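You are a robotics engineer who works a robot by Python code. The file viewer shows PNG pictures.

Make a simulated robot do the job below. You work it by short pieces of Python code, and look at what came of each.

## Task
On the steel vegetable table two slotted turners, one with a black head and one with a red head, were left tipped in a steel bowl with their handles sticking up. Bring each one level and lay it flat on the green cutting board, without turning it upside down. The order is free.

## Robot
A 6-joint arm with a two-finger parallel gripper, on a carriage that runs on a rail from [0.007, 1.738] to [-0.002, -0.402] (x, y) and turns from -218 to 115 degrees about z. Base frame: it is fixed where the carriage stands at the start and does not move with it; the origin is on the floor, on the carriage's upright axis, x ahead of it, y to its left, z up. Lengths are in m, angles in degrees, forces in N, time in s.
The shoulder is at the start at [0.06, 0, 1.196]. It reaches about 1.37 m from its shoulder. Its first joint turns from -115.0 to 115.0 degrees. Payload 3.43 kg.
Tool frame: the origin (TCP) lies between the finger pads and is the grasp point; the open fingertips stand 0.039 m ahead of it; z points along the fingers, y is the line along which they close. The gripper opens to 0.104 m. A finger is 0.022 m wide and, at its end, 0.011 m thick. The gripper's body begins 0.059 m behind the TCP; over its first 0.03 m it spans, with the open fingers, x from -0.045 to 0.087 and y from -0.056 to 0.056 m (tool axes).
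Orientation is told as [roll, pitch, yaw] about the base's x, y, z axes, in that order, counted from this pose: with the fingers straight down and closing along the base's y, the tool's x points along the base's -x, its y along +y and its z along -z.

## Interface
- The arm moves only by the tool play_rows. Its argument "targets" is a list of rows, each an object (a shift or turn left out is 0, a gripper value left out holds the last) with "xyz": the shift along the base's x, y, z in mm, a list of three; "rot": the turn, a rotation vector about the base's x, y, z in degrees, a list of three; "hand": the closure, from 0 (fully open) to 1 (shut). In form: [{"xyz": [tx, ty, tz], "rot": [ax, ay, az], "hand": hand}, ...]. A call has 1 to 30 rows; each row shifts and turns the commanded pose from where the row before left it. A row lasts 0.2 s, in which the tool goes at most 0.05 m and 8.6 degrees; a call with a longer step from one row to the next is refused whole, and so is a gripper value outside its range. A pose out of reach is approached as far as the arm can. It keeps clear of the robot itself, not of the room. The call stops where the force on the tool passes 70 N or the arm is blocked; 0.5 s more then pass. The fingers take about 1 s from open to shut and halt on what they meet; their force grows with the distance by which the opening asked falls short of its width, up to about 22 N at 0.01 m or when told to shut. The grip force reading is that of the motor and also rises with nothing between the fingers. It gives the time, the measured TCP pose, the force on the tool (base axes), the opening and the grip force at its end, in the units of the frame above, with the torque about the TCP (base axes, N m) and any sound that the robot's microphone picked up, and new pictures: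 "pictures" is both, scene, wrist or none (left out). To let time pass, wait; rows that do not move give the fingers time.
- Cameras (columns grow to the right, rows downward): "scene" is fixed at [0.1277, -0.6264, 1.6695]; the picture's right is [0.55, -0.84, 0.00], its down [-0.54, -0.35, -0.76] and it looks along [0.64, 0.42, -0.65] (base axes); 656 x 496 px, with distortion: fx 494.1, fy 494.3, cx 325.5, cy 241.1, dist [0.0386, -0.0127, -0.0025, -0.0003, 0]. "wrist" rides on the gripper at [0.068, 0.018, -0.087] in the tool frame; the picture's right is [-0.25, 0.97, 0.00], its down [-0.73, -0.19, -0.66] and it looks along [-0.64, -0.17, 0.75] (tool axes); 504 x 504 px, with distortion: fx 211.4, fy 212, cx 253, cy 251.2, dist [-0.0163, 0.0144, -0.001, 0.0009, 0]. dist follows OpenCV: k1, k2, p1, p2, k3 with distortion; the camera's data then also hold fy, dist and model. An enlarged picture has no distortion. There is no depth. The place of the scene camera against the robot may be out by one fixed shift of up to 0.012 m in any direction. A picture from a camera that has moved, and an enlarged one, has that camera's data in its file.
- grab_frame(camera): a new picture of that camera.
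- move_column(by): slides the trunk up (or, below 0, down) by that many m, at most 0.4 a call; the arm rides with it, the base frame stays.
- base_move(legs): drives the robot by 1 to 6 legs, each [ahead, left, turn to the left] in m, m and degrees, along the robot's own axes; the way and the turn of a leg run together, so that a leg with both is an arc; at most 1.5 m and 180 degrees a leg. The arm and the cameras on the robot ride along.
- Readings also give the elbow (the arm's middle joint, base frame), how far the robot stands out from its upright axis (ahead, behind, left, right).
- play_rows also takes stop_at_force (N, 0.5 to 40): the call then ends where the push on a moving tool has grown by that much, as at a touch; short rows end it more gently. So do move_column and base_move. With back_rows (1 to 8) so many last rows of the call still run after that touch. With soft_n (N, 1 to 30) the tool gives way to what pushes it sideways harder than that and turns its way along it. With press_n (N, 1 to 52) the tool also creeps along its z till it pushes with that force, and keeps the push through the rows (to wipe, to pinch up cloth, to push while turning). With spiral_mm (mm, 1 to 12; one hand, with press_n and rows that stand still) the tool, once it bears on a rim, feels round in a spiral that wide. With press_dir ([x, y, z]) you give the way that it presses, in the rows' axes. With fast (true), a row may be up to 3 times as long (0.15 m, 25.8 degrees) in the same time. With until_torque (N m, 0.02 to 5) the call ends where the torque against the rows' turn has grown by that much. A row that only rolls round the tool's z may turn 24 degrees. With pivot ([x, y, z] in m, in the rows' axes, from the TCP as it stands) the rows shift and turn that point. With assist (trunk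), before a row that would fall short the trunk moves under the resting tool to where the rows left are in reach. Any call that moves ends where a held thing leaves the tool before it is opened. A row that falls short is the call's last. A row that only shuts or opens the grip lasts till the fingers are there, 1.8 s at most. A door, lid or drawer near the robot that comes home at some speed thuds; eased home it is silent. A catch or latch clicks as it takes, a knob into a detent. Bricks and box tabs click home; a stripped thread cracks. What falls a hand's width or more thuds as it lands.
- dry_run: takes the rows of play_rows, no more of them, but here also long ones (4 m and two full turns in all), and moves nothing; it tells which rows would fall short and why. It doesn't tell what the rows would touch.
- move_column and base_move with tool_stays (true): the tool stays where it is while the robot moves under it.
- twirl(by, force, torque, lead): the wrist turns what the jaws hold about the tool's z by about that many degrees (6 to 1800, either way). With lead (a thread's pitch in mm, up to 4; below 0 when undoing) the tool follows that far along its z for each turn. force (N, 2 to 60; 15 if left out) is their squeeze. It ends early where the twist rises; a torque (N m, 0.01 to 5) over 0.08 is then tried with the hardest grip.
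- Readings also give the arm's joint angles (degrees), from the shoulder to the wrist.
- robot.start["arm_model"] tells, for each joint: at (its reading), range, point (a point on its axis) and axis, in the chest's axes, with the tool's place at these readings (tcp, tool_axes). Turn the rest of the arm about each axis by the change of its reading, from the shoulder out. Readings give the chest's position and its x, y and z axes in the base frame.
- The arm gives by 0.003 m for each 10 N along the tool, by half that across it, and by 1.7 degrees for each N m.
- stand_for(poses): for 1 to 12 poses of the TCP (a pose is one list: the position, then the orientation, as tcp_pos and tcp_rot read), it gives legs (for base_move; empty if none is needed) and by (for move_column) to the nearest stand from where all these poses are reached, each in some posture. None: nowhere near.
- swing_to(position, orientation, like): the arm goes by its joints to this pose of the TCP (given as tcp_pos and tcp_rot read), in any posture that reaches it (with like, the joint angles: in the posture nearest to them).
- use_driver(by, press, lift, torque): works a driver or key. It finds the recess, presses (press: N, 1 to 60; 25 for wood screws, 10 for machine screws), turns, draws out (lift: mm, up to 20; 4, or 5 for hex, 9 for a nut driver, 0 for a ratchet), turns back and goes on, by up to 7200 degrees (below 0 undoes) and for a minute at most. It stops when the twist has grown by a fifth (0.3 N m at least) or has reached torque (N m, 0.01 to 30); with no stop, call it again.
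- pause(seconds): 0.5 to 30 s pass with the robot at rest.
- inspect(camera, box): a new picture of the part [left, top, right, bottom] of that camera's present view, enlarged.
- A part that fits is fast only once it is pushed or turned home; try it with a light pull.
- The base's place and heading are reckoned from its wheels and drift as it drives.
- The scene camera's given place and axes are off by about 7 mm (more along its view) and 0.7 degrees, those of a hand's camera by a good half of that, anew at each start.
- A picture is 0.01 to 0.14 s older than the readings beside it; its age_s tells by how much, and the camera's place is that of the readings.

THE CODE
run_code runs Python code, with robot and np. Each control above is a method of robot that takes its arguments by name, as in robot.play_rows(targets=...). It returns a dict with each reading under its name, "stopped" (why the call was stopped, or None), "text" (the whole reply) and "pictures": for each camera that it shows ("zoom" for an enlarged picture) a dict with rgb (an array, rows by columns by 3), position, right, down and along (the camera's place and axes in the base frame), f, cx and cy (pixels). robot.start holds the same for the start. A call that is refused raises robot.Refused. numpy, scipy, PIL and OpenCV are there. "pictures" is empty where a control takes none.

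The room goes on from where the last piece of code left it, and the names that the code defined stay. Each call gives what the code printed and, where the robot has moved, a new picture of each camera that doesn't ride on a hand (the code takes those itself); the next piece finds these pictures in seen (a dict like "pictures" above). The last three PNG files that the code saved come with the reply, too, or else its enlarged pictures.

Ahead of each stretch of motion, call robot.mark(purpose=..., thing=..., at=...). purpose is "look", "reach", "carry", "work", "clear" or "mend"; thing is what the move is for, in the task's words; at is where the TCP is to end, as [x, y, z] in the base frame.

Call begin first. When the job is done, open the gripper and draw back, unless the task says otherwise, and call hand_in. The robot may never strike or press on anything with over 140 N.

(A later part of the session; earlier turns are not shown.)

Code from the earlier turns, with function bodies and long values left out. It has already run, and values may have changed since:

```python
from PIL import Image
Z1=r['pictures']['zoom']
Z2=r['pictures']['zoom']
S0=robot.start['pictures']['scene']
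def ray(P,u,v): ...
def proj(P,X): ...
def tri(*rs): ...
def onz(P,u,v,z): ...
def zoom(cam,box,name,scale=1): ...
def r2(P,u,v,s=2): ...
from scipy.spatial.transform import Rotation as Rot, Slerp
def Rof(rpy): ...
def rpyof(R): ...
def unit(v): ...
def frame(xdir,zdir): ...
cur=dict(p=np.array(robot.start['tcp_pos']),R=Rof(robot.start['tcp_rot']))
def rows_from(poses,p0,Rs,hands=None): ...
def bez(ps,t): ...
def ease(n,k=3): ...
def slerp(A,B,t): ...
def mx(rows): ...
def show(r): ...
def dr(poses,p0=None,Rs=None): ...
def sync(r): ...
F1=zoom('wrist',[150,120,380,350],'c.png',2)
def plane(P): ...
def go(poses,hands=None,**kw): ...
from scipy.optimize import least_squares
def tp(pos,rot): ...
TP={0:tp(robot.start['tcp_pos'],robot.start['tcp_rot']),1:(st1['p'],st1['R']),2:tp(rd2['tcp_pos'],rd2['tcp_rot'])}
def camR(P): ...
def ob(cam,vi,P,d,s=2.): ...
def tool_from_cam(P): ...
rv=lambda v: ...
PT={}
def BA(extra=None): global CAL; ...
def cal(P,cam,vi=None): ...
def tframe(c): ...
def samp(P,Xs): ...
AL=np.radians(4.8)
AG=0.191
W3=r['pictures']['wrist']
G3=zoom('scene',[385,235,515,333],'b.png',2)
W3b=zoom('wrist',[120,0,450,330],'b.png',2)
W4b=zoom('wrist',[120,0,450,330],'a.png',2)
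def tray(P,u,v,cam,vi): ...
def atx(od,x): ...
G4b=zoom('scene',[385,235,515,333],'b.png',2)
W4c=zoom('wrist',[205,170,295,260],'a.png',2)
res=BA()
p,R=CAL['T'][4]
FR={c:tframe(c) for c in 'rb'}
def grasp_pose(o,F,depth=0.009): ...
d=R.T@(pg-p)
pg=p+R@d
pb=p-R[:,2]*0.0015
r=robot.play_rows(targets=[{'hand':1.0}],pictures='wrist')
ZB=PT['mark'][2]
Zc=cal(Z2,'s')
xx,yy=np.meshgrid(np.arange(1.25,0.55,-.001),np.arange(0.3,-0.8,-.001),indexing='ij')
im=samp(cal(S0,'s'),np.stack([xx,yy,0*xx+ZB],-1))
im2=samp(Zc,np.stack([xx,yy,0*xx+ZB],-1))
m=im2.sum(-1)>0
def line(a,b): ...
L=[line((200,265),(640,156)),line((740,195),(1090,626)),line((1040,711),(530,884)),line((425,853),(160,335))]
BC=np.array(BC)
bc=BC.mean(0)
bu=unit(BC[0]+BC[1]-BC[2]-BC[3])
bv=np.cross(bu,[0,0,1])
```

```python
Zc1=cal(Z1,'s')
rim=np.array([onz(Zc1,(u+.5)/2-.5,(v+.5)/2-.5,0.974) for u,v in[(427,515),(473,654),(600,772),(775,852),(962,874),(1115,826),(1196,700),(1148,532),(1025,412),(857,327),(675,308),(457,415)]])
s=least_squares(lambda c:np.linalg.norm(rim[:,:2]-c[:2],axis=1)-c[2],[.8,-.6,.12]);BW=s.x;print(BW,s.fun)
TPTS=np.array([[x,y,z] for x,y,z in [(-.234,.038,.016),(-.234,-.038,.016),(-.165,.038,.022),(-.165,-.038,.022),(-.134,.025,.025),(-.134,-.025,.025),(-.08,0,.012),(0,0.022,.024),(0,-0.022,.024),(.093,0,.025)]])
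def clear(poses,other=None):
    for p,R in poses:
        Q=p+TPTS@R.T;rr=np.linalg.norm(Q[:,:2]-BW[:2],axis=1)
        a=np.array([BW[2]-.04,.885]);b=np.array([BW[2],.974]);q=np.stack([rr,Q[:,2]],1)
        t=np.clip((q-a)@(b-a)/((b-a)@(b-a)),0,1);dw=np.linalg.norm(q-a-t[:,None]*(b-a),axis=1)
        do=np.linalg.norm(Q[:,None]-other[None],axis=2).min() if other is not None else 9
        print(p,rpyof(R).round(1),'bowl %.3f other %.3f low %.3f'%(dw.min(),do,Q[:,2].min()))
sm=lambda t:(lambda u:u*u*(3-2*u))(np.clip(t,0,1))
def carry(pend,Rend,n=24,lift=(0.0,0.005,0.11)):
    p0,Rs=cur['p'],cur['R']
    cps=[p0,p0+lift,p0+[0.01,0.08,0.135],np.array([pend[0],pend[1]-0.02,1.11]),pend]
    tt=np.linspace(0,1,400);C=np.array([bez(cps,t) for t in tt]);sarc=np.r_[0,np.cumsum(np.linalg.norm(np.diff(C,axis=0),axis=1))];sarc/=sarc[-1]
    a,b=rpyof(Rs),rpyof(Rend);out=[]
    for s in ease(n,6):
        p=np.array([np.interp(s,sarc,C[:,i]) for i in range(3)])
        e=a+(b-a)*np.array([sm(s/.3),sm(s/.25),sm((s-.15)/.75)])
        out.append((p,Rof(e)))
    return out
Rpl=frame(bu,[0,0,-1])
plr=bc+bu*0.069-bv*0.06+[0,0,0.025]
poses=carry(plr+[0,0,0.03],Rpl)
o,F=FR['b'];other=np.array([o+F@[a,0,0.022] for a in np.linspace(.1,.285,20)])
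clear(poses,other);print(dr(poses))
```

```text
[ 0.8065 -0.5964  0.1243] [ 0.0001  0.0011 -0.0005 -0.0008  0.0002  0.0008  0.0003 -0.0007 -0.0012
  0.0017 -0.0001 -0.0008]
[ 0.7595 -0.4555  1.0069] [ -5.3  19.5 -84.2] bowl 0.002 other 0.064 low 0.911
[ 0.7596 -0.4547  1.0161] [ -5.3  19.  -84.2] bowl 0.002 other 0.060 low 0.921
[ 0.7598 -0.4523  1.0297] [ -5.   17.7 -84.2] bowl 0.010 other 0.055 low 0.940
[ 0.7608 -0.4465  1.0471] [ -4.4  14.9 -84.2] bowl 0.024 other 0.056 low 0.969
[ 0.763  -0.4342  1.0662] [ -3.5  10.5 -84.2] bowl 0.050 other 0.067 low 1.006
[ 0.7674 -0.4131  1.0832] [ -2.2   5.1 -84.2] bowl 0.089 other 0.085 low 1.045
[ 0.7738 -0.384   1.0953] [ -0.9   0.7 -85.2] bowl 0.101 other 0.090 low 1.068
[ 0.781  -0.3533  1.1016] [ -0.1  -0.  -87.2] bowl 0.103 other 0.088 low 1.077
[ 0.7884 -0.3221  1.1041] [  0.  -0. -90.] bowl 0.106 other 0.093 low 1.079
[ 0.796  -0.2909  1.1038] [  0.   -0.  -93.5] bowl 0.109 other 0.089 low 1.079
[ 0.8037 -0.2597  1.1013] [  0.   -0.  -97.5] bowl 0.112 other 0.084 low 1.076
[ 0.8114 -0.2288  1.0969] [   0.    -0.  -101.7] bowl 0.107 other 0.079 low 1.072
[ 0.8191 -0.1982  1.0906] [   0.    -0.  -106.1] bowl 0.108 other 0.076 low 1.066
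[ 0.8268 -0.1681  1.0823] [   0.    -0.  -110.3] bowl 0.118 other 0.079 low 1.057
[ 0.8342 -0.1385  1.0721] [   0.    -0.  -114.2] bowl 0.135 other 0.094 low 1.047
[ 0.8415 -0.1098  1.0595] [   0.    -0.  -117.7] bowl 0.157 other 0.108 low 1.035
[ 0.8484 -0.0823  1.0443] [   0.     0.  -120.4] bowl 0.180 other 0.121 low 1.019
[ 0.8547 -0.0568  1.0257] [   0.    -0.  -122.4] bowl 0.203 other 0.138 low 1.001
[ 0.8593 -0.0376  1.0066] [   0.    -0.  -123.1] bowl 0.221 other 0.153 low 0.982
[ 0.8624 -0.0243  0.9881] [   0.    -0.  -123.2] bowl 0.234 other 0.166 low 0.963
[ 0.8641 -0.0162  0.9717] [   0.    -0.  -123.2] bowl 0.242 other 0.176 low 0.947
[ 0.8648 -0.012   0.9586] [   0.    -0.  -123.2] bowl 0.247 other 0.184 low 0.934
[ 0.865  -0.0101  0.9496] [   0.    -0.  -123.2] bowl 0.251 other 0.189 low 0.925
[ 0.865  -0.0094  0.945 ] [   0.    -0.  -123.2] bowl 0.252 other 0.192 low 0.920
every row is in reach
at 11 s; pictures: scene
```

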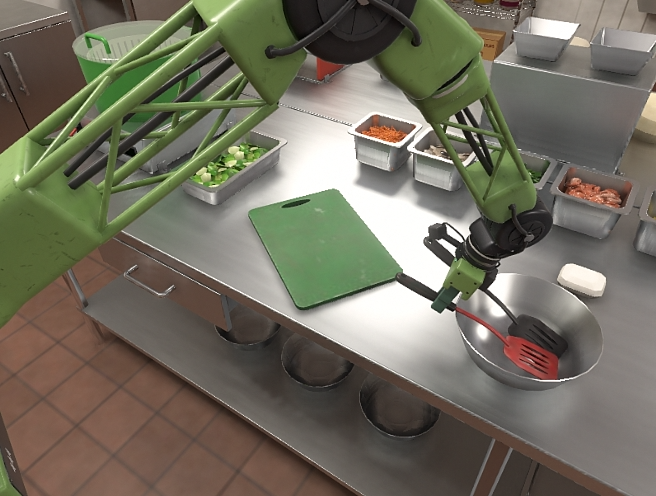

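```python
robot.mark(purpose='carry',thing='slotted turner with the red head',at=[float(x) for x in plr])
cposes=poses
r=go(cposes[:7])
W7b=zoom('wrist',[120,0,450,330],'a.png',2)
G7=zoom('scene',[360,150,600,340],'b.png',2)
```

```text
(np.float64(32.10483926114779), np.float64(5.549126938662279)) every row is in reach
{'stopped': None, 'clock': 12.5, 'tcp_pos': [0.7746, -0.3845, 1.0959], 'tcp_rot': [-1.0, 0.6, -84.8], 'wrist_force': [0.0, -0.5, -0.7], 'ft_torque': [0.08, -0.05, 0.01], 'width': 0.0216, 'finger_force': 21.4, 'joint angles': [8.9, 43.8, 0.0, 101.6, -0.1, 35.8, 57.9]}
aim [ 0.7738 -0.384   1.0953] [ -0.8929   0.6702 -85.1848]
at 12 s; pictures: scene, a.png, b.png
```

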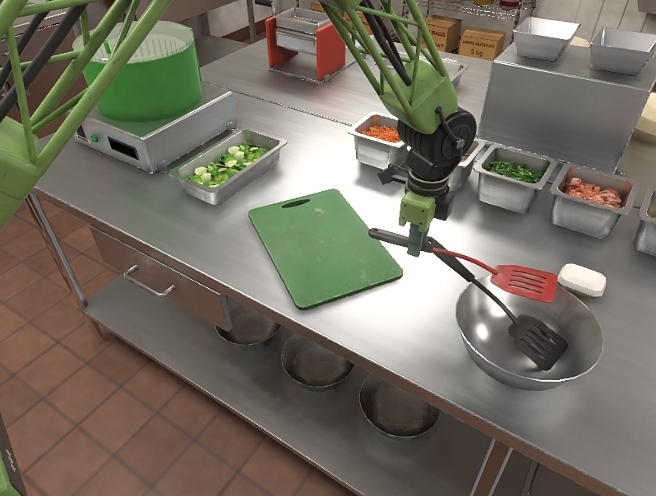

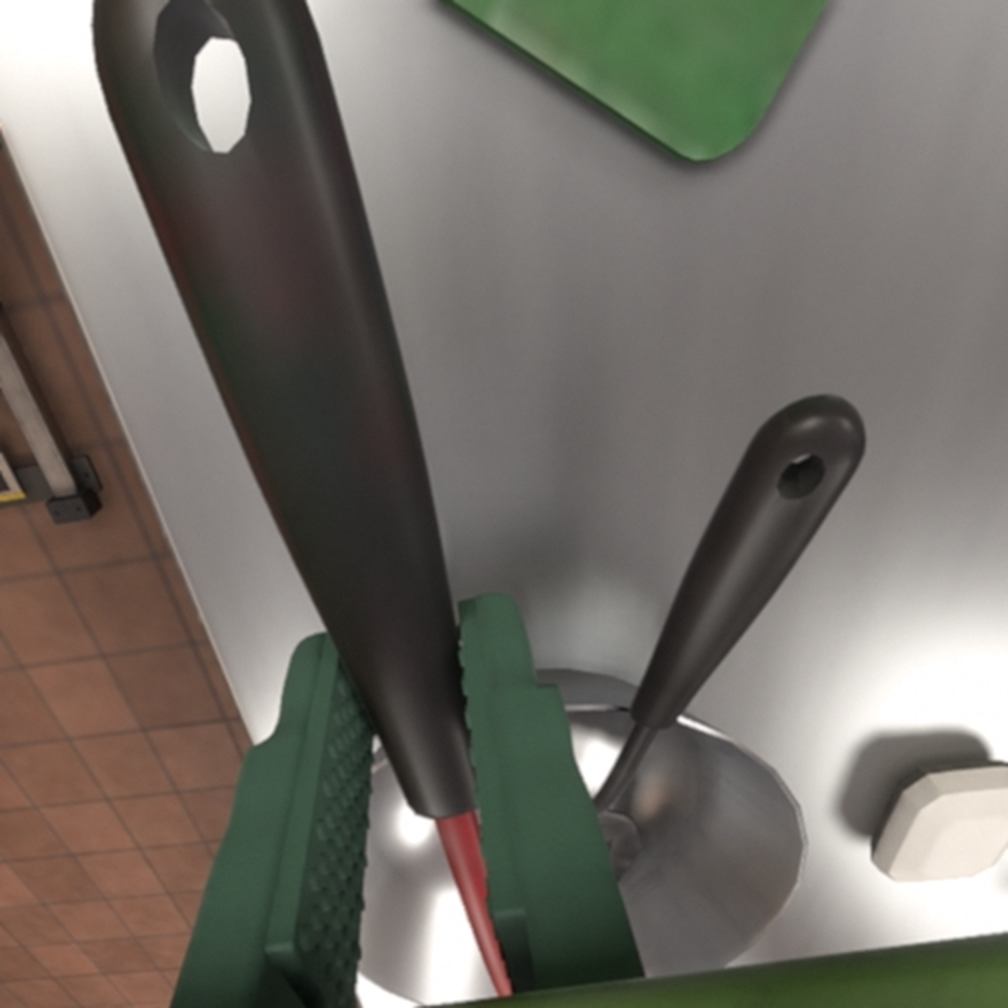

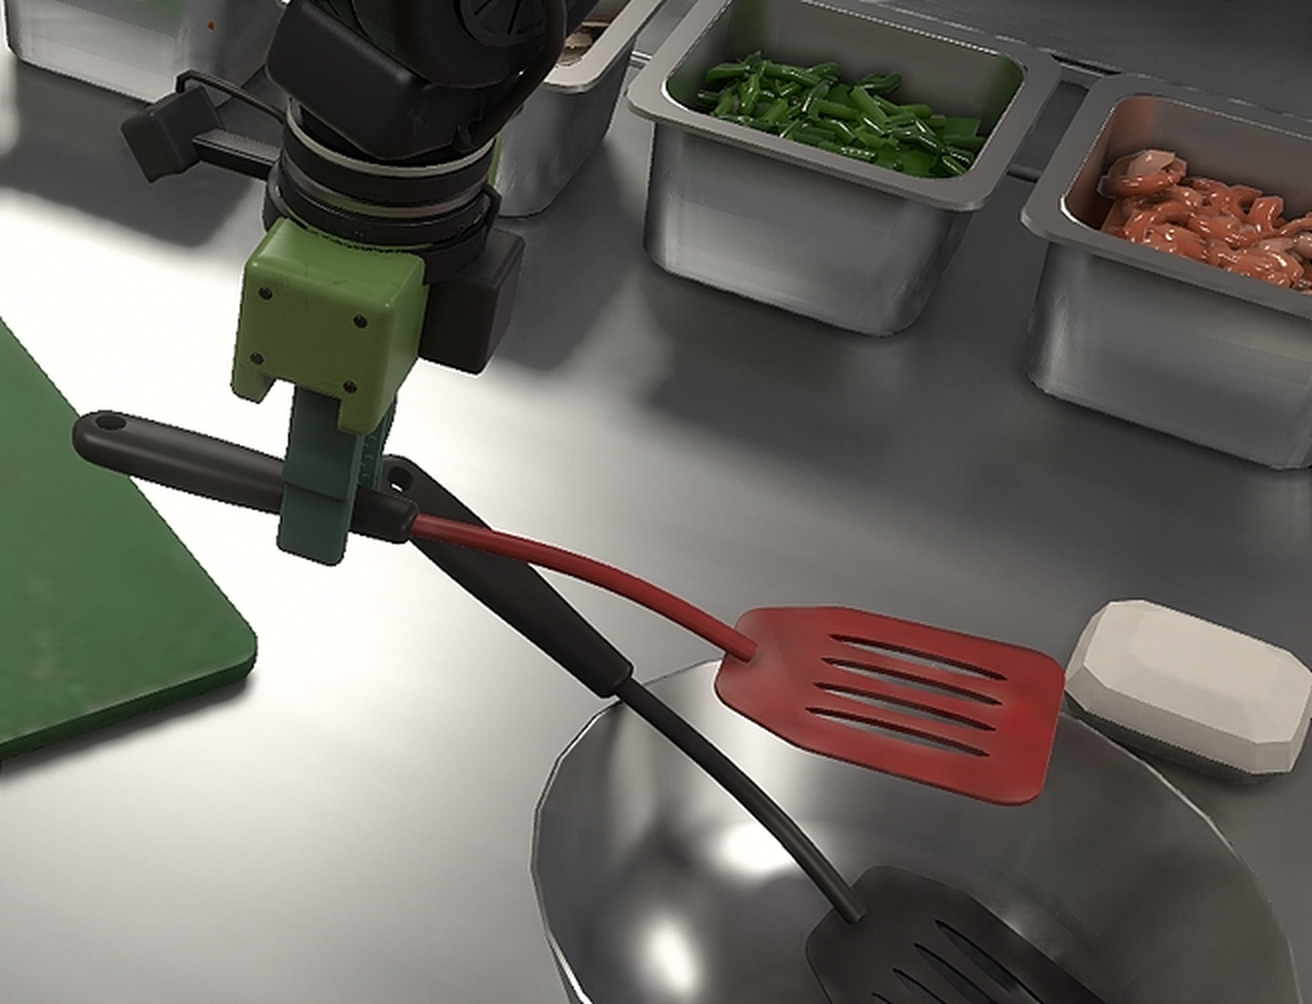

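```python
rd7=r
W7=robot.grab_frame(camera='wrist')['pictures']['wrist']
W7c=zoom('wrist',[300,115,420,290],'c.png',2)
robot.mark(purpose='carry',thing='slotted turner with the red head',at=[float(x) for x in plr])
r=go(cposes[7:],pictures='wrist');rd8=r
W8=r['pictures']['wrist']
Image.fromarray(W8['rgb']).resize((1008,1008),Image.LANCZOS).save('a.png')
G8=zoom('scene',[200,130,430,304],'b.png',2)
```

```text
(np.float64(32.17684772075875), np.float64(4.3310687150790015)) every row is in reach
{'stopped': None, 'clock': 16.2, 'tcp_pos': [0.8669, -0.0097, 0.9447], 'tcp_rot': [0.1, 0.0, -122.7], 'wrist_force': [-0.3, -0.8, -0.9], 'ft_torque': [0.03, -0.03, -0.01], 'width': 0.0216, 'finger_force': 21.6, 'joint angles': [-18.8, 54.0, 0.0, 102.7, -0.2, 23.1, 123.6]}
aim [ 0.865  -0.0094  0.945 ] [   0.       -0.     -123.2213]
at 16 s; pictures: scene, c.png, a.png, b.png
```

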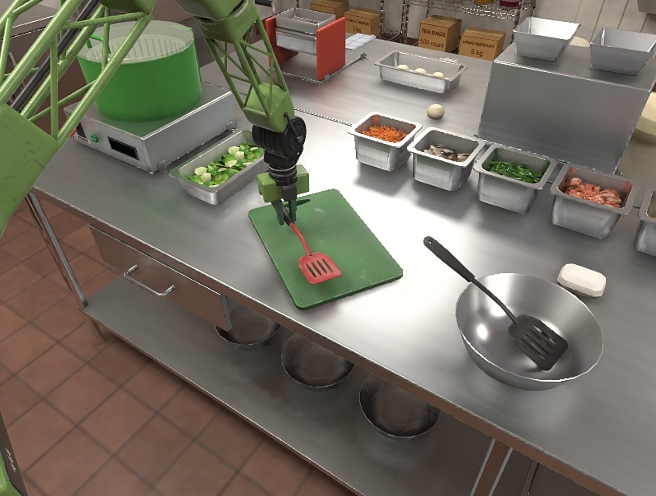

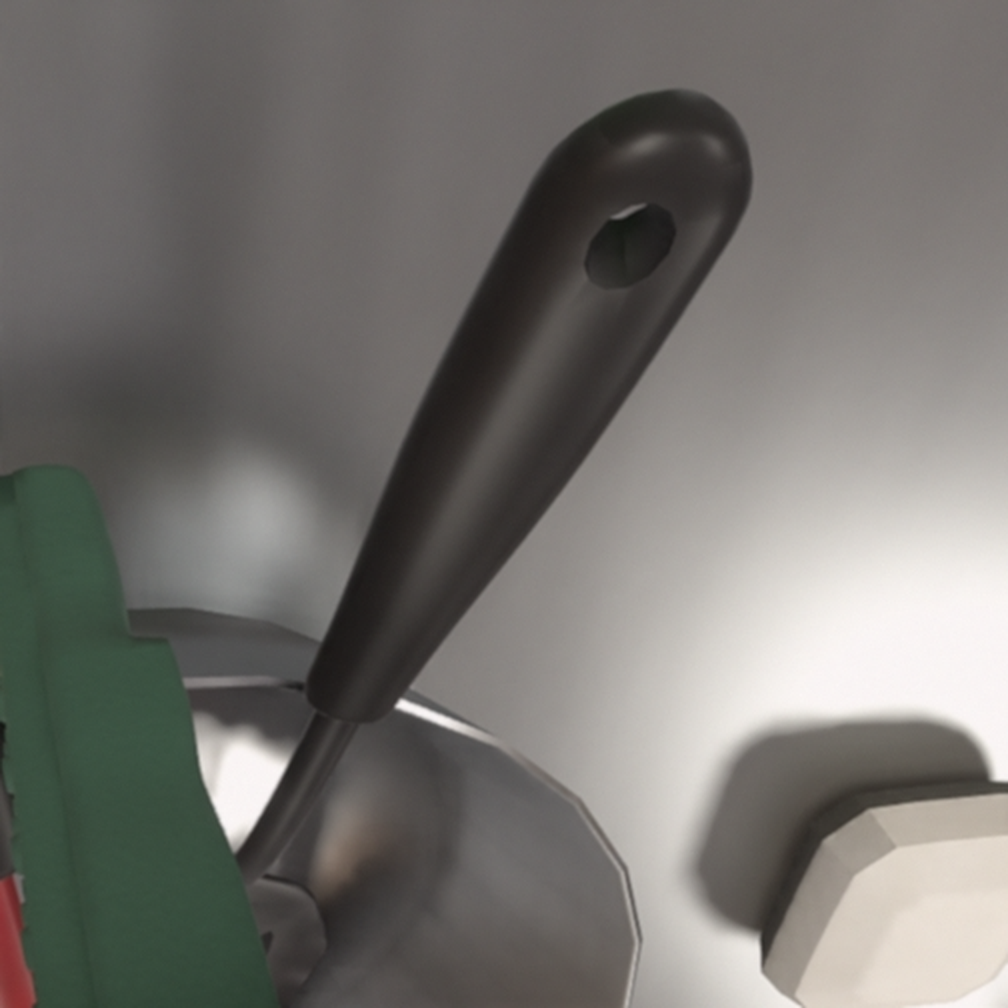

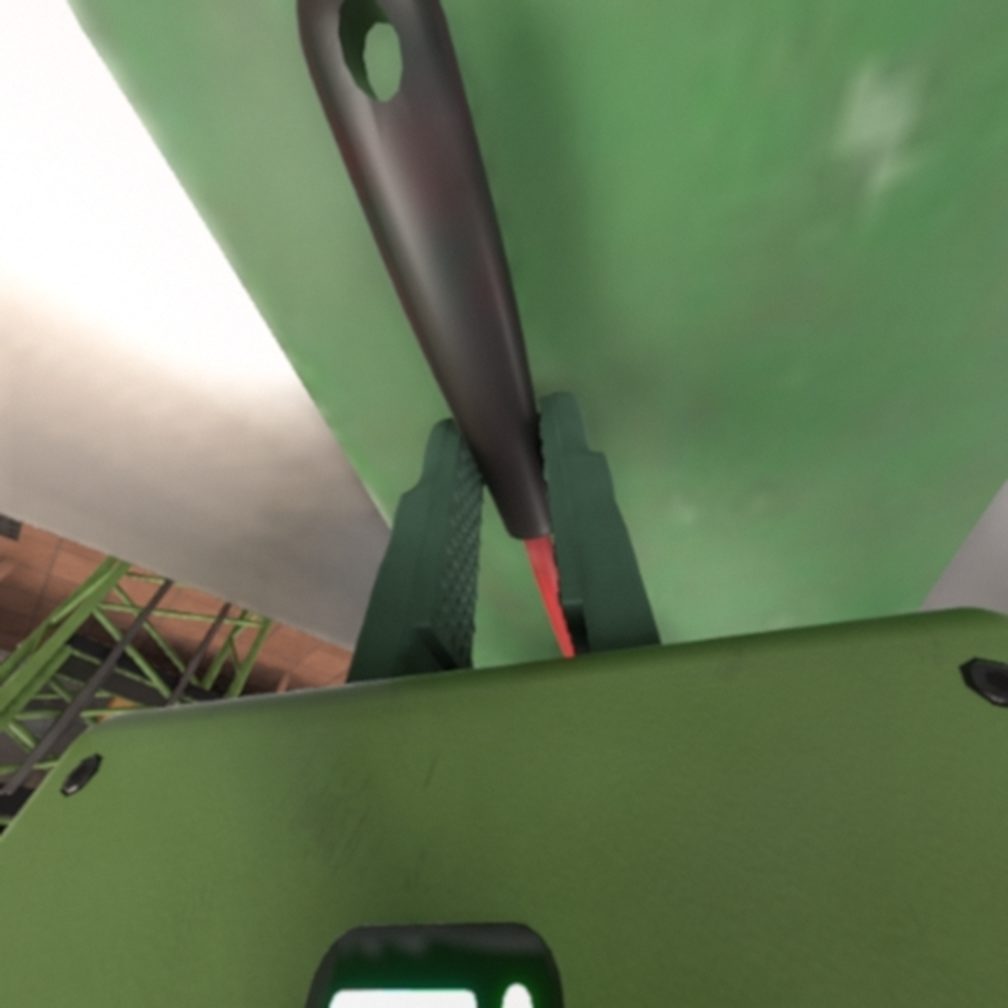

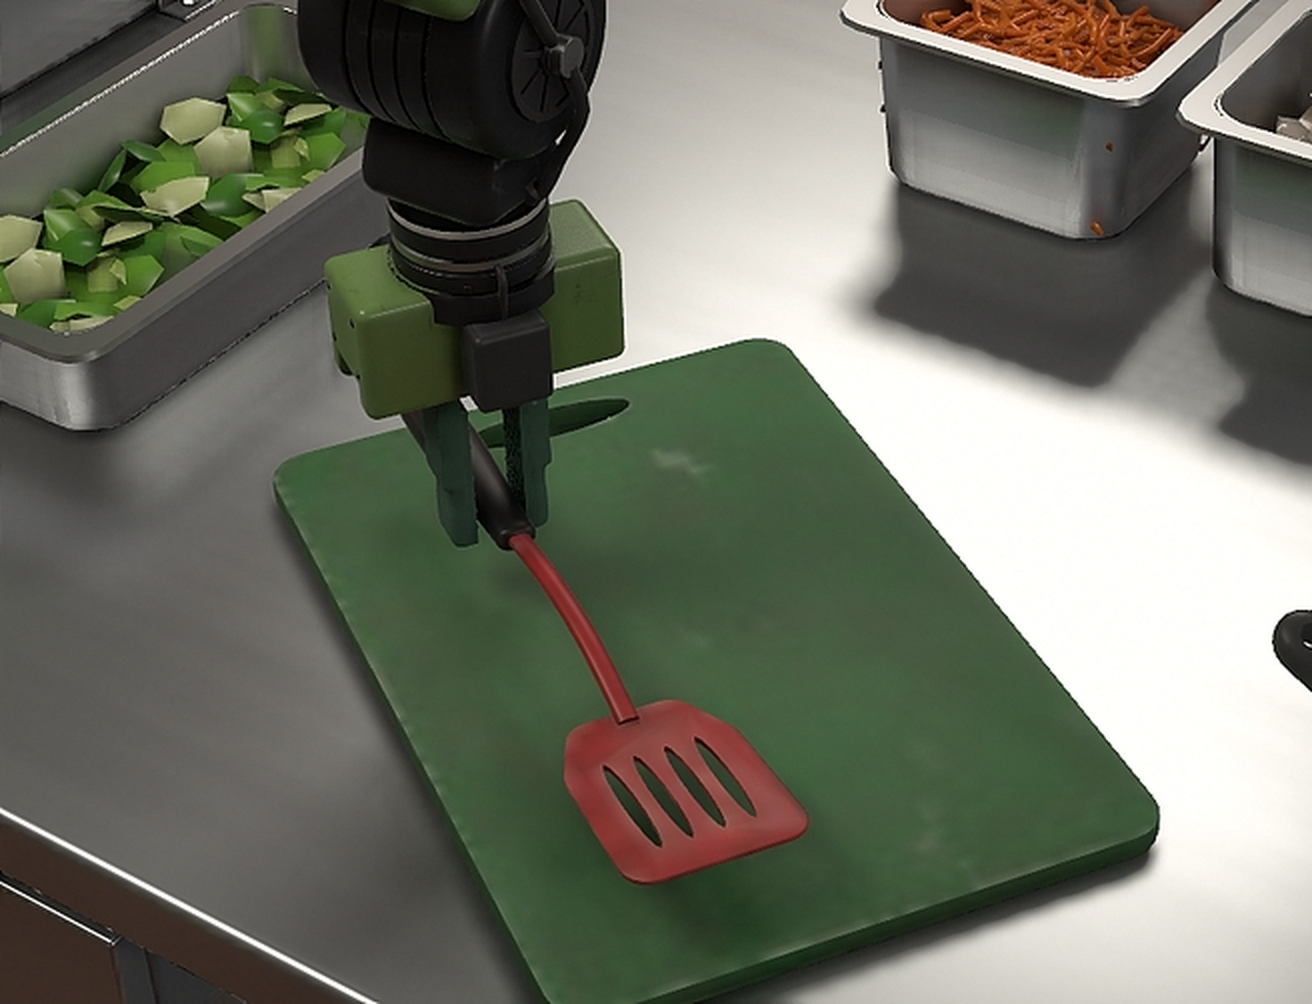

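```python
def avgpose(Ps,rd=None):
    T=[tool_from_cam(P) for P in Ps]
    return (np.mean([t[0] for t in T],0),Rot.from_matrix([t[1] for t in T]).mean().as_matrix())
TP[7]=avgpose([W7,W7b,W7c]);TP[8]=avgpose([W8])
ob('s',7,G7,{'gA':(265,293),'gB':(360,321),'gC':(257,358),'gD':(350,386),'bh':(397,476)})
ob('w',7,W7c,{'bh':(630,246)},6)
res=BA()
for k,a,b in [('n1',(806,709),(604,764)),('n4',(828,636),(697,736)),('t1',(991,754),(660,848)),('t4',(1009,679),(755,818))]:
    print(k,*tri(tray(G7,*a,'s',7),tray(G8,*b,'s',8)))
print('hole',*tri(tray(G7,111,422,'s',7),tray(W7b,203,73,'w',7)))
for a,b in[((878,122),(670,458)),((882,172),(690,468)),((688,516),(692,636))]: print(*tri(r2(cal(W8,'w',8),*a),r2(cal(G8,'s'),*b)))
for z in(.886,.89,.894):
    print(z,[round(float((onz(cal(W8,'w',8),u/2,v/2,z)-bc)@bv),4) for u,v in[(68,0),(240,280),(385,520),(1005,483),(925,605)]])
print(CAL['T'][8][0],PT['mark'])
```

```text
chi2 80.89958348395484 147 scene [-0.0049  0.0029 -0.0041] [0.5414 0.3356 0.1739] wrist [-0.002  -0.0012  0.0024] [ 0.3131 -0.0189  0.0308]
0 [-0.001  -0.0003 -0.0001] [-0.0511 -0.0245  0.0733]
1 [-0.      0.0003 -0.0003] [ 0.0302  0.0259 -0.0411]
2 [-0.0002  0.0012 -0.0003] [-0.0247 -0.0072  0.0176]
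3 [-0.0001 -0.0007 -0.0003] [ 0.0298 -0.0141 -0.0002]
4 [0.0006 0.0002 0.0009] [0.0148 0.0199 0.002 ]
7 [ 0.    -0.001  0.   ] [0.0135 0.0244 0.0108]
8 [-0.  0. -0.] [ 0. -0. -0.]
n1 [-0.1659 -0.0151  0.0219] [0.0003, 0.0003]
n4 [-0.1647  0.0247  0.0234] [0.0004, 0.0004]
t1 [-0.221  -0.0145  0.0172] [0.0006, 0.0006]
t4 [-0.2203  0.0246  0.0183] [0.0004, 0.0004]
hole [ 0.0808 -0.0011  0.0095] [0.0, 0.0]
[ 0.9758 -0.0268  0.8905] [0.0001, 0.0001]
[ 0.9742 -0.0384  0.8901] [0.0004, 0.0004]
[ 0.8757 -0.1061  0.8915] [0.0004, 0.0004]
0.886 [-0.1308, -0.1314, -0.1315, 0.1332, 0.1353]
0.89 [-0.1284, -0.129, -0.129, 0.1282, 0.1303]
0.894 [-0.1259, -0.1265, -0.1265, 0.1232, 0.1252]
[ 0.8656 -0.0089  0.9433] [ 0.9762 -0.0296  0.8895]
at 16 s; pictures: none, as the robot has not moved
```

```python
Rl=cur['R']@rv(np.radians([-1.0,-0.7,0]))
print('head z change',(Rl@[-.134,0,.027])[2]-(cur['R']@[-.134,0,.027])[2],'+y side',(Rl@[0,.03,0])[2])
p0=cur['p'].copy();pl=p0+[0,0,-0.0285]
poses=[(p0+(pl-p0)*t,slerp(cur['R'],Rl,min(1,t*1.5))) for t in(.17,.34,.51,.68,.82,.93,1)]
robot.mark(purpose='carry',thing='slotted turner with the red head',at=[float(x) for x in pl])
r=go(poses,stop_at_force=3,pictures='wrist')
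W9b=zoom('wrist',[120,0,450,330],'a.png',2)
G9=zoom('scene',[240,180,400,301],'b.png',2)
print(tool_from_cam(W9b)[0])
```

```text
head z change 0.0016431221462548454 +y side 0.0005235591679990044
(np.float64(4.844999999999988), np.float64(0.3112671682012096)) every row is in reach
{'stopped': None, 'clock': 17.9, 'tcp_pos': [0.8675, -0.0096, 0.9168], 'tcp_rot': [1.1, -0.6, -123.2], 'wrist_force': [1.2, 0.2, -1.1], 'ft_torque': [0.05, -0.02, -0.03], 'width': 0.0216, 'finger_force': 22.3, 'joint angles': [-19.1, 56.0, 0.0, 102.8, -3.2, 20.6, 127.2]}
aim [ 0.865  -0.0094  0.9165] [   1.       -0.7    -123.2274]
[ 0.8656 -0.0085  0.916 ]
at 18 s; pictures: scene, a.png, b.png
```

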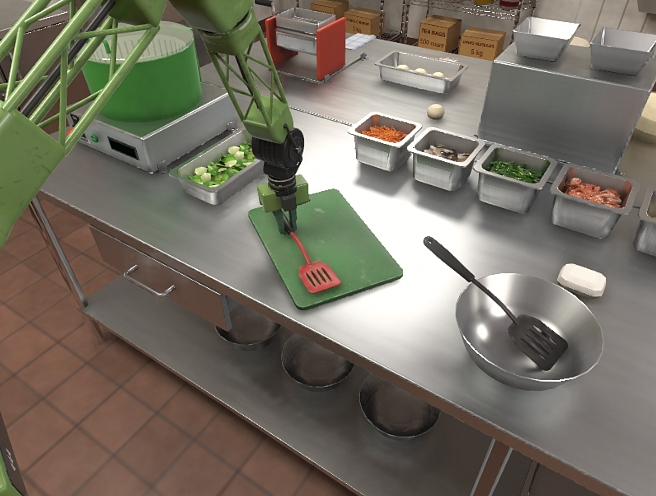

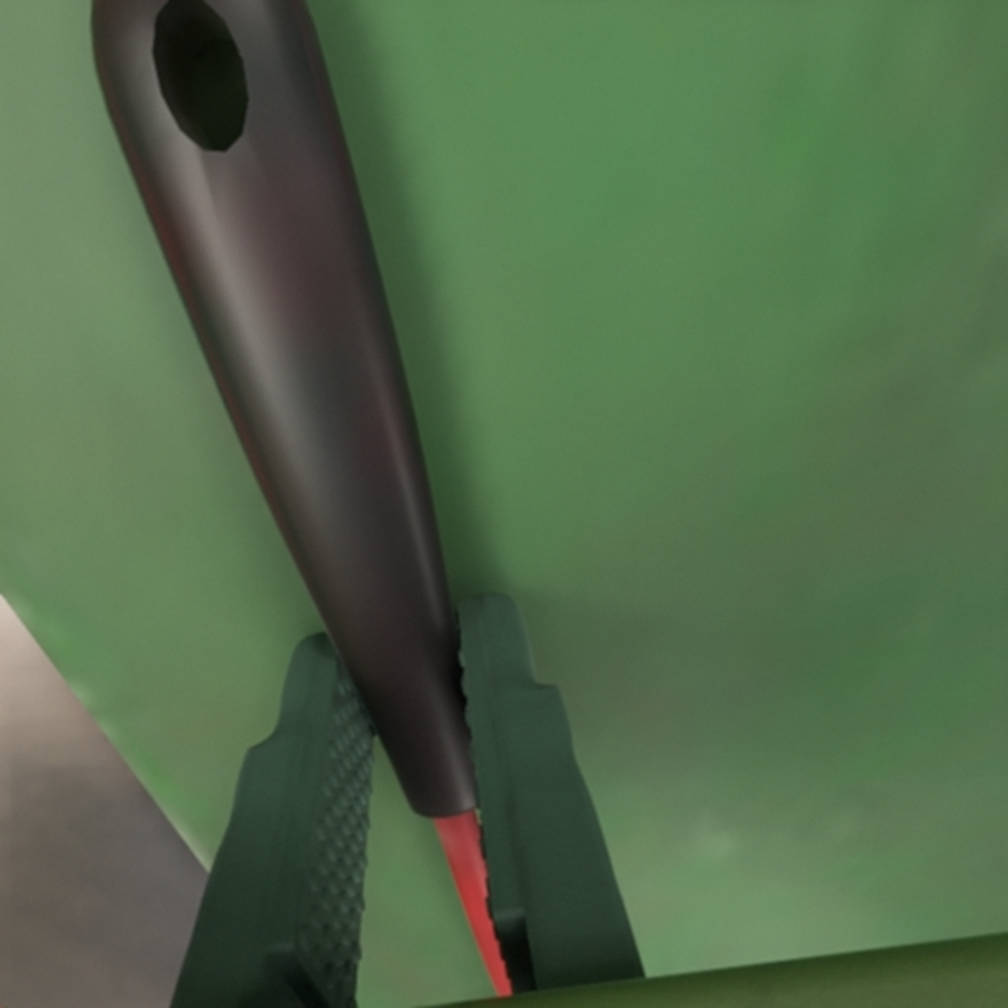

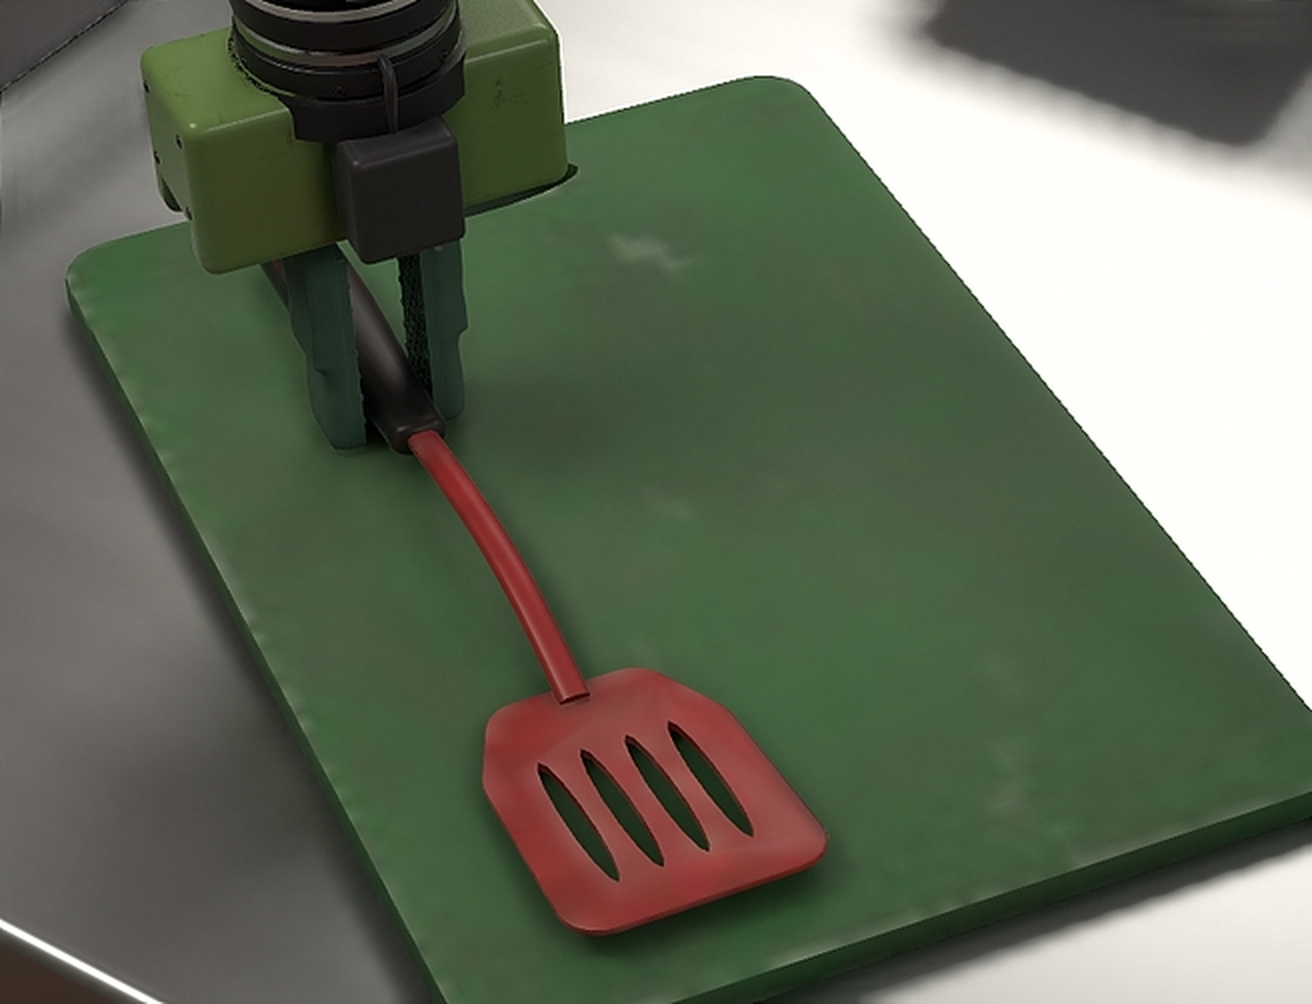

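```python
robot.mark(purpose='clear',thing='slotted turner with the red head',at=[0.865,-0.02,0.99])
r=robot.play_rows(targets=[{'hand':0.70}]);show(r)
W10b=zoom('wrist',[120,0,450,330],'a.png',2)
G10=zoom('scene',[240,180,400,301],'b.png',2)
H10=zoom('scene',[405,230,595,374],'c.png',2)
Hc=cal(H10,'s')
for k in PT:
    if k[0]=='b': print(k,(proj(Hc,PT[k])[0]+.5)*2-.5)
```

```text
{'stopped': None, 'clock': 18.9, 'tcp_pos': [0.8668, -0.0095, 0.9183], 'tcp_rot': [1.1, -0.5, -123.3], 'wrist_force': [1.0, -1.3, 2.0], 'mean force': [0.26, -0.58, 1.1], 'ft_torque': [0.0, 0.07, 0.0], 'width': 0.0309, 'finger_force': 0.0, 'joint angles': [-19.0, 55.9, 0.0, 102.8, -2.9, 20.7, 127.0]}
bc [468.1652 345.8675]
bh [177.1529  74.5608]
bn1 [829.2923 720.5511]
bn2 [857.512  688.8389]
bn3 [884.1618 657.5716]
bt2 [1023.9837  829.159 ]
bt3 [1050.7391  797.3056]
at 19 s; pictures: scene, a.png, b.png, c.png
```

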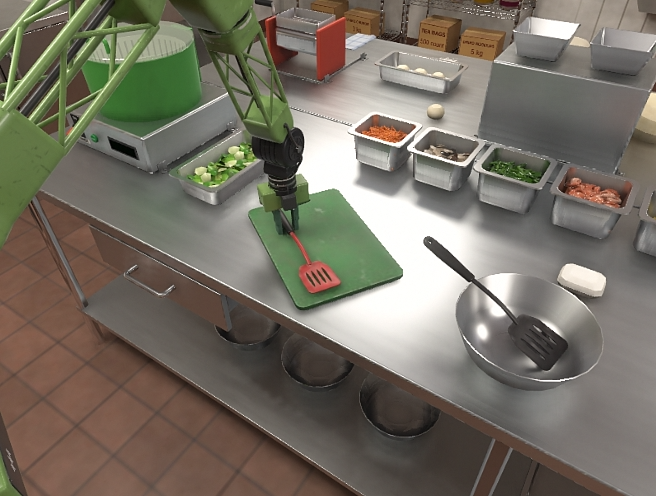

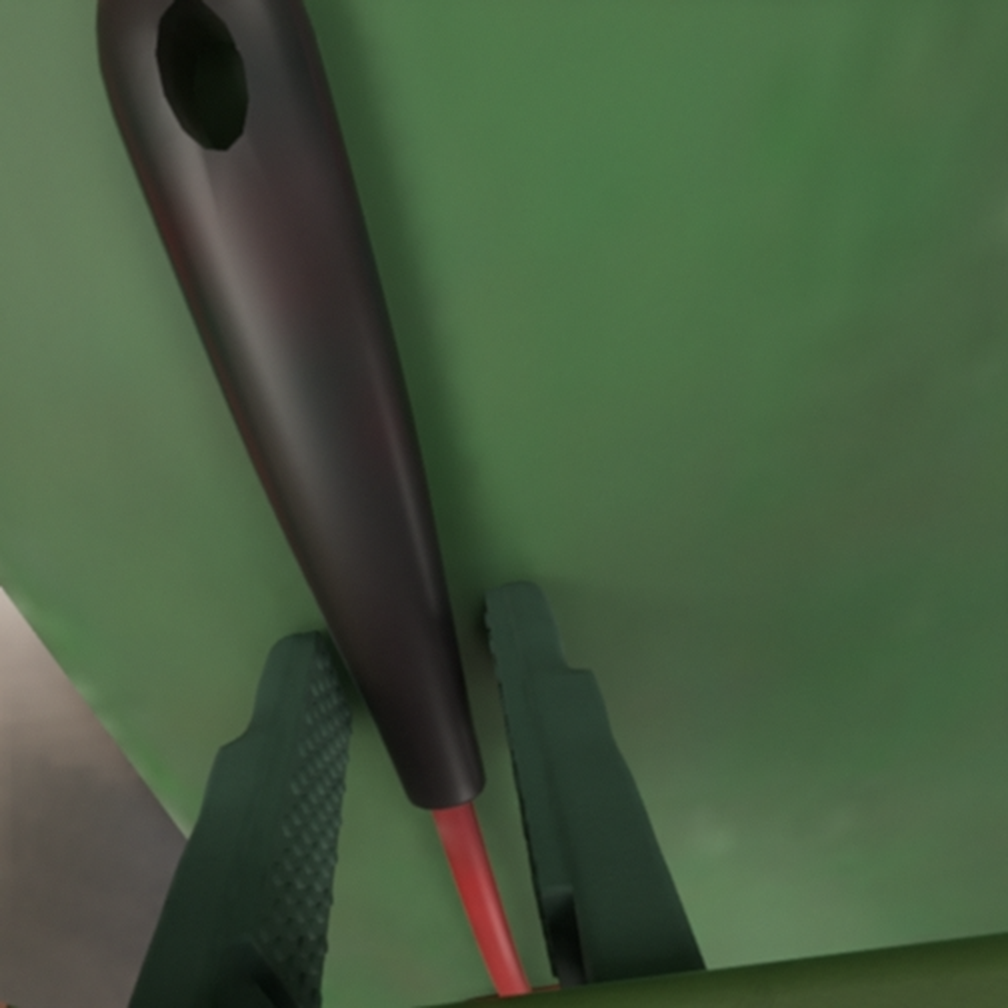

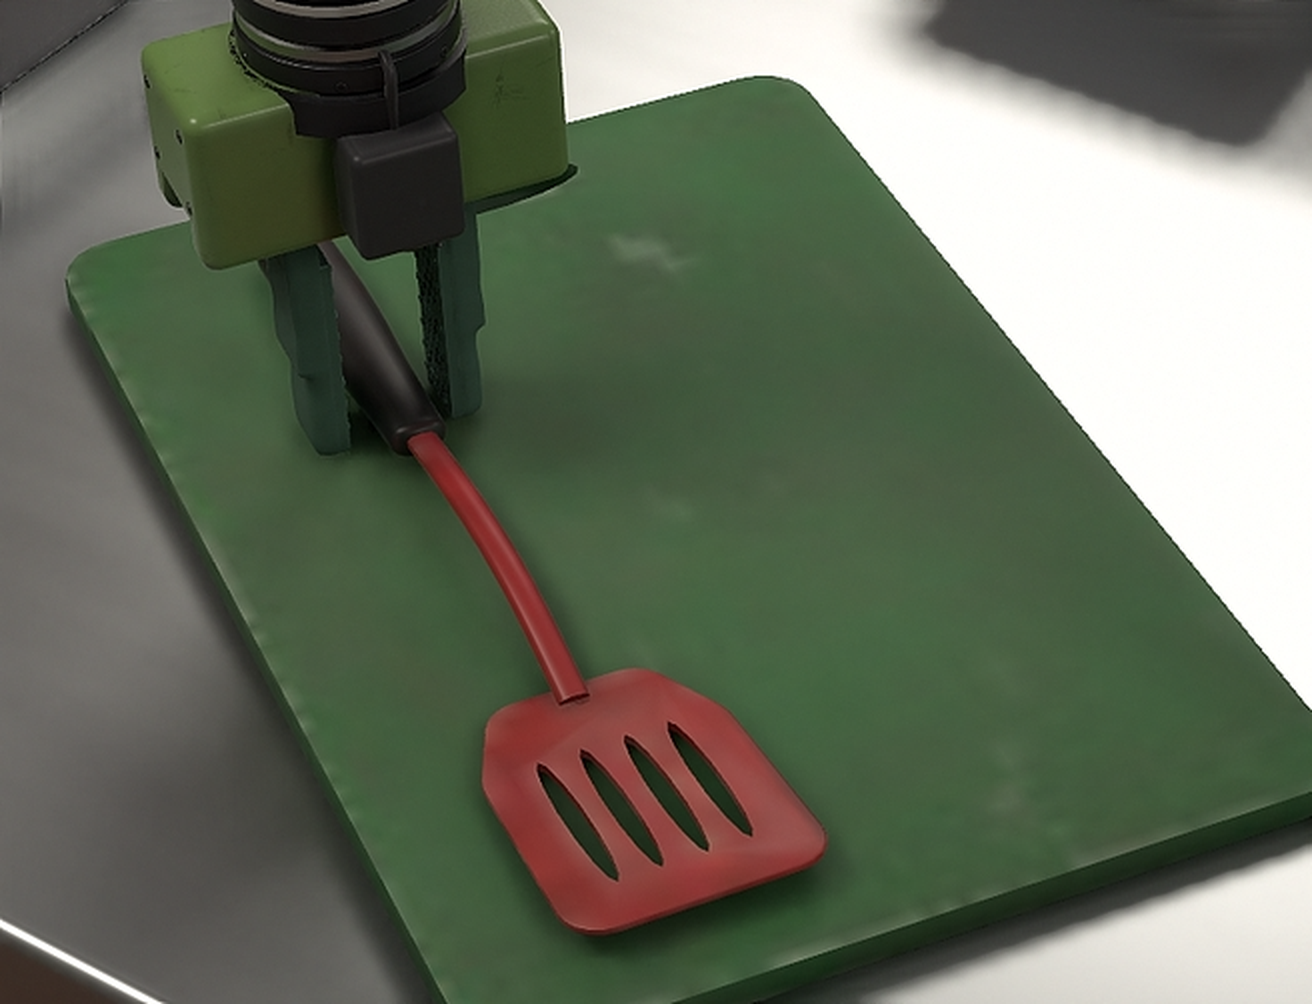

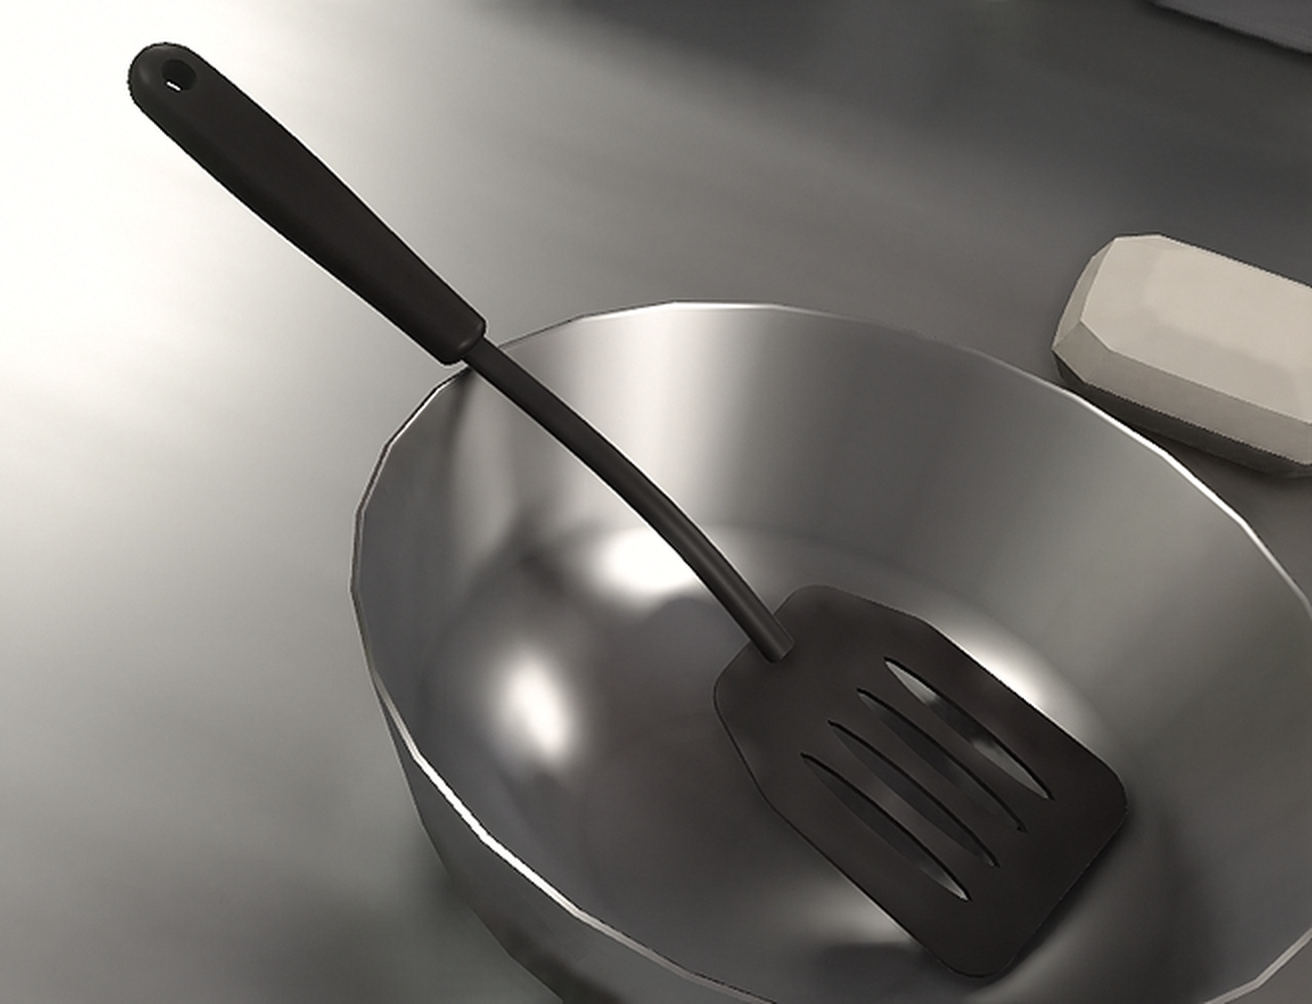

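```python
FR['r']=tframe('r');o,F=FR['r']
mp={'bn1':'rn2','bn2':'rn3','bn3':'rn4','bt2':'rt3','bt3':'rt4','bh':'rh','bc':'rc'}
A=np.array([F.T@(PT[v]-o) for v in mp.values()]);B=np.array([PT[k] for k in mp])
Fb=Rot.align_vectors(B-B.mean(0),A-A.mean(0))[0].as_matrix();obk=B.mean(0)-Fb@A.mean(0)
print(obk,Fb.T,np.abs(A@Fb.T+obk-B).max())
FR['b']=(obk,Fb)
pg,Rg=grasp_pose(obk,Fb,0.0078);print(pg,rpyof(Rg))
def arc(cps,n,k=4):
    tt=np.linspace(0,1,600);C=np.array([bez(cps,t) for t in tt]);sarc=np.r_[0,np.cumsum(np.linalg.norm(np.diff(C,axis=0),axis=1))];sarc/=sarc[-1]
    return [(s,np.array([np.interp(s,sarc,C[:,i]) for i in range(3)])) for s in ease(n,k)]
p0=cur['p']
cps=[p0,p0+[0,0,0.08],p0+[0,0,0.17],np.array([0.85,-0.33,1.15]),pg-Rg[:,2]*0.14,pg-Rg[:,2]*0.07,pg]
poses=[(p,slerp(cur['R'],Rg,sm((s-.06)/.8))) for s,p in arc(cps,22,5)]
hands=[.7,.7,.62]+[.55]*19
ax=np.array([obk+Fb@[a,0,0.021] for a in np.linspace(.16,.28,25)])
for p,R in poses:
    tips=np.array([p+R@[0,s*.023,z] for s in(-1,1) for z in(.028,.014)])
    print(p,rpyof(R).round(1),round(np.linalg.norm(tips[:,None]-ax[None],axis=2).min(),3))
print(dr(poses),mx(rows_from(poses,cur['p'],cur['R'])))
```

```text
[ 0.8263 -0.6268  0.9176] [[ 0.1699  0.9431  0.2859]
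 [-0.9484  0.2352 -0.2124]
 [-0.2676 -0.2351  0.9344]] 0.0012849916689561258
[ 0.8488 -0.4561  1.0045] [ 13.1773  21.2891 -99.0695]
[ 0.865  -0.0094  0.9227] [   1.    -0.7 -123.2] 0.362
[ 0.865  -0.0097  0.9349] [   1.    -0.7 -123.2] 0.359
[ 0.8649 -0.0118  0.9531] [   1.    -0.7 -123.2] 0.352
[ 0.8645 -0.0189  0.9765] [   1.    -0.5 -123.1] 0.341
[ 0.8635 -0.0349  1.0024] [   1.2    0.1 -122.5] 0.322
[ 0.8617 -0.0614  1.0277] [   1.7    1.4 -121.3] 0.295
[ 0.8594 -0.0921  1.0476] [   2.3    3.2 -119.7] 0.265
[ 0.8568 -0.125   1.0636] [   3.1    5.3 -117.7] 0.235
[ 0.854  -0.1592  1.0766] [   4.2    7.7 -115.3] 0.204
[ 0.851  -0.1943  1.0871] [   5.4   10.1 -112.8] 0.174
[ 0.8479 -0.2299  1.0954] [   6.7   12.6 -110.2] 0.144
[ 0.8446 -0.2659  1.1015] [   8.1   14.9 -107.5] 0.117
[ 0.8413 -0.3023  1.1056] [   9.6   16.9 -105. ] 0.092
[ 0.8379 -0.3388  1.1071] [  10.9   18.7 -102.7] 0.074
[ 0.8348 -0.3753  1.1057] [  12.    20.  -100.9] 0.068
[ 0.8321 -0.4114  1.0997] [ 12.8  20.9 -99.6] 0.071
[ 0.831  -0.4451  1.0856] [ 13.2  21.3 -99.1] 0.067
[ 0.8336 -0.4637  1.0622] [ 13.2  21.3 -99.1] 0.051
[ 0.8389 -0.4654  1.0385] [ 13.2  21.3 -99.1] 0.032
[ 0.8437 -0.4615  1.0213] [ 13.2  21.3 -99.1] 0.023
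[ 0.8471 -0.458   1.0101] [ 13.2  21.3 -99.1] 0.024
[ 0.8488 -0.4561  1.0045] [ 13.2  21.3 -99.1] 0.023
every row is in reach (np.float64(36.71148572755171), np.float64(3.646374066979648))
at 19 s; pictures: scene
```

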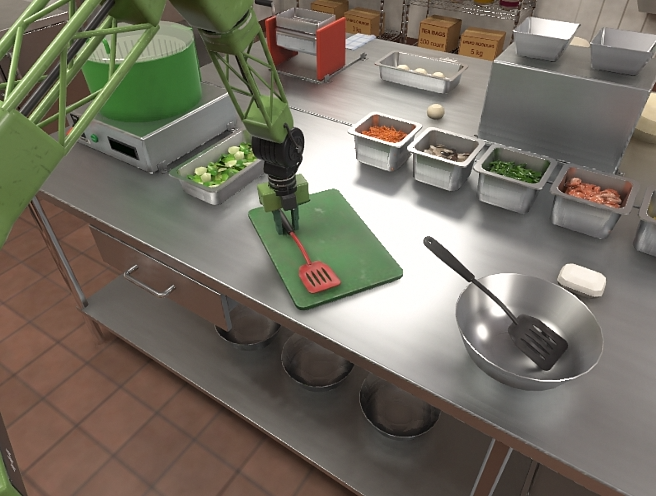

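```python
robot.mark(purpose='reach',thing='slotted turner with the black head',at=[float(x) for x in pg])
r=go(poses,hands=hands,pictures='wrist');W11=r['pictures']['wrist']
W11b=zoom('wrist',[120,0,450,330],'a.png',2)
G11=zoom('scene',[400,205,530,303],'b.png',2)
print(tool_from_cam(W11b)[0])
```

```text
(np.float64(36.71148572755171), np.float64(3.646374066979648)) every row is in reach
{'stopped': None, 'clock': 23.8, 'tcp_pos': [0.85, -0.455, 1.0061], 'tcp_rot': [13.4, 21.2, -98.8], 'wrist_force': [0.2, 0.4, -0.1], 'ft_torque': [-0.01, 0.0, 0.03], 'width': 0.0462, 'finger_force': 0.0, 'joint angles': [16.5, 54.9, 0.0, 91.0, 42.3, 38.4, 32.2]}
aim [ 0.8488 -0.4561  1.0045] [ 13.1773  21.2891 -99.0695]
[ 0.8492 -0.4548  1.0058]
at 24 s; pictures: scene, a.png, b.png
```

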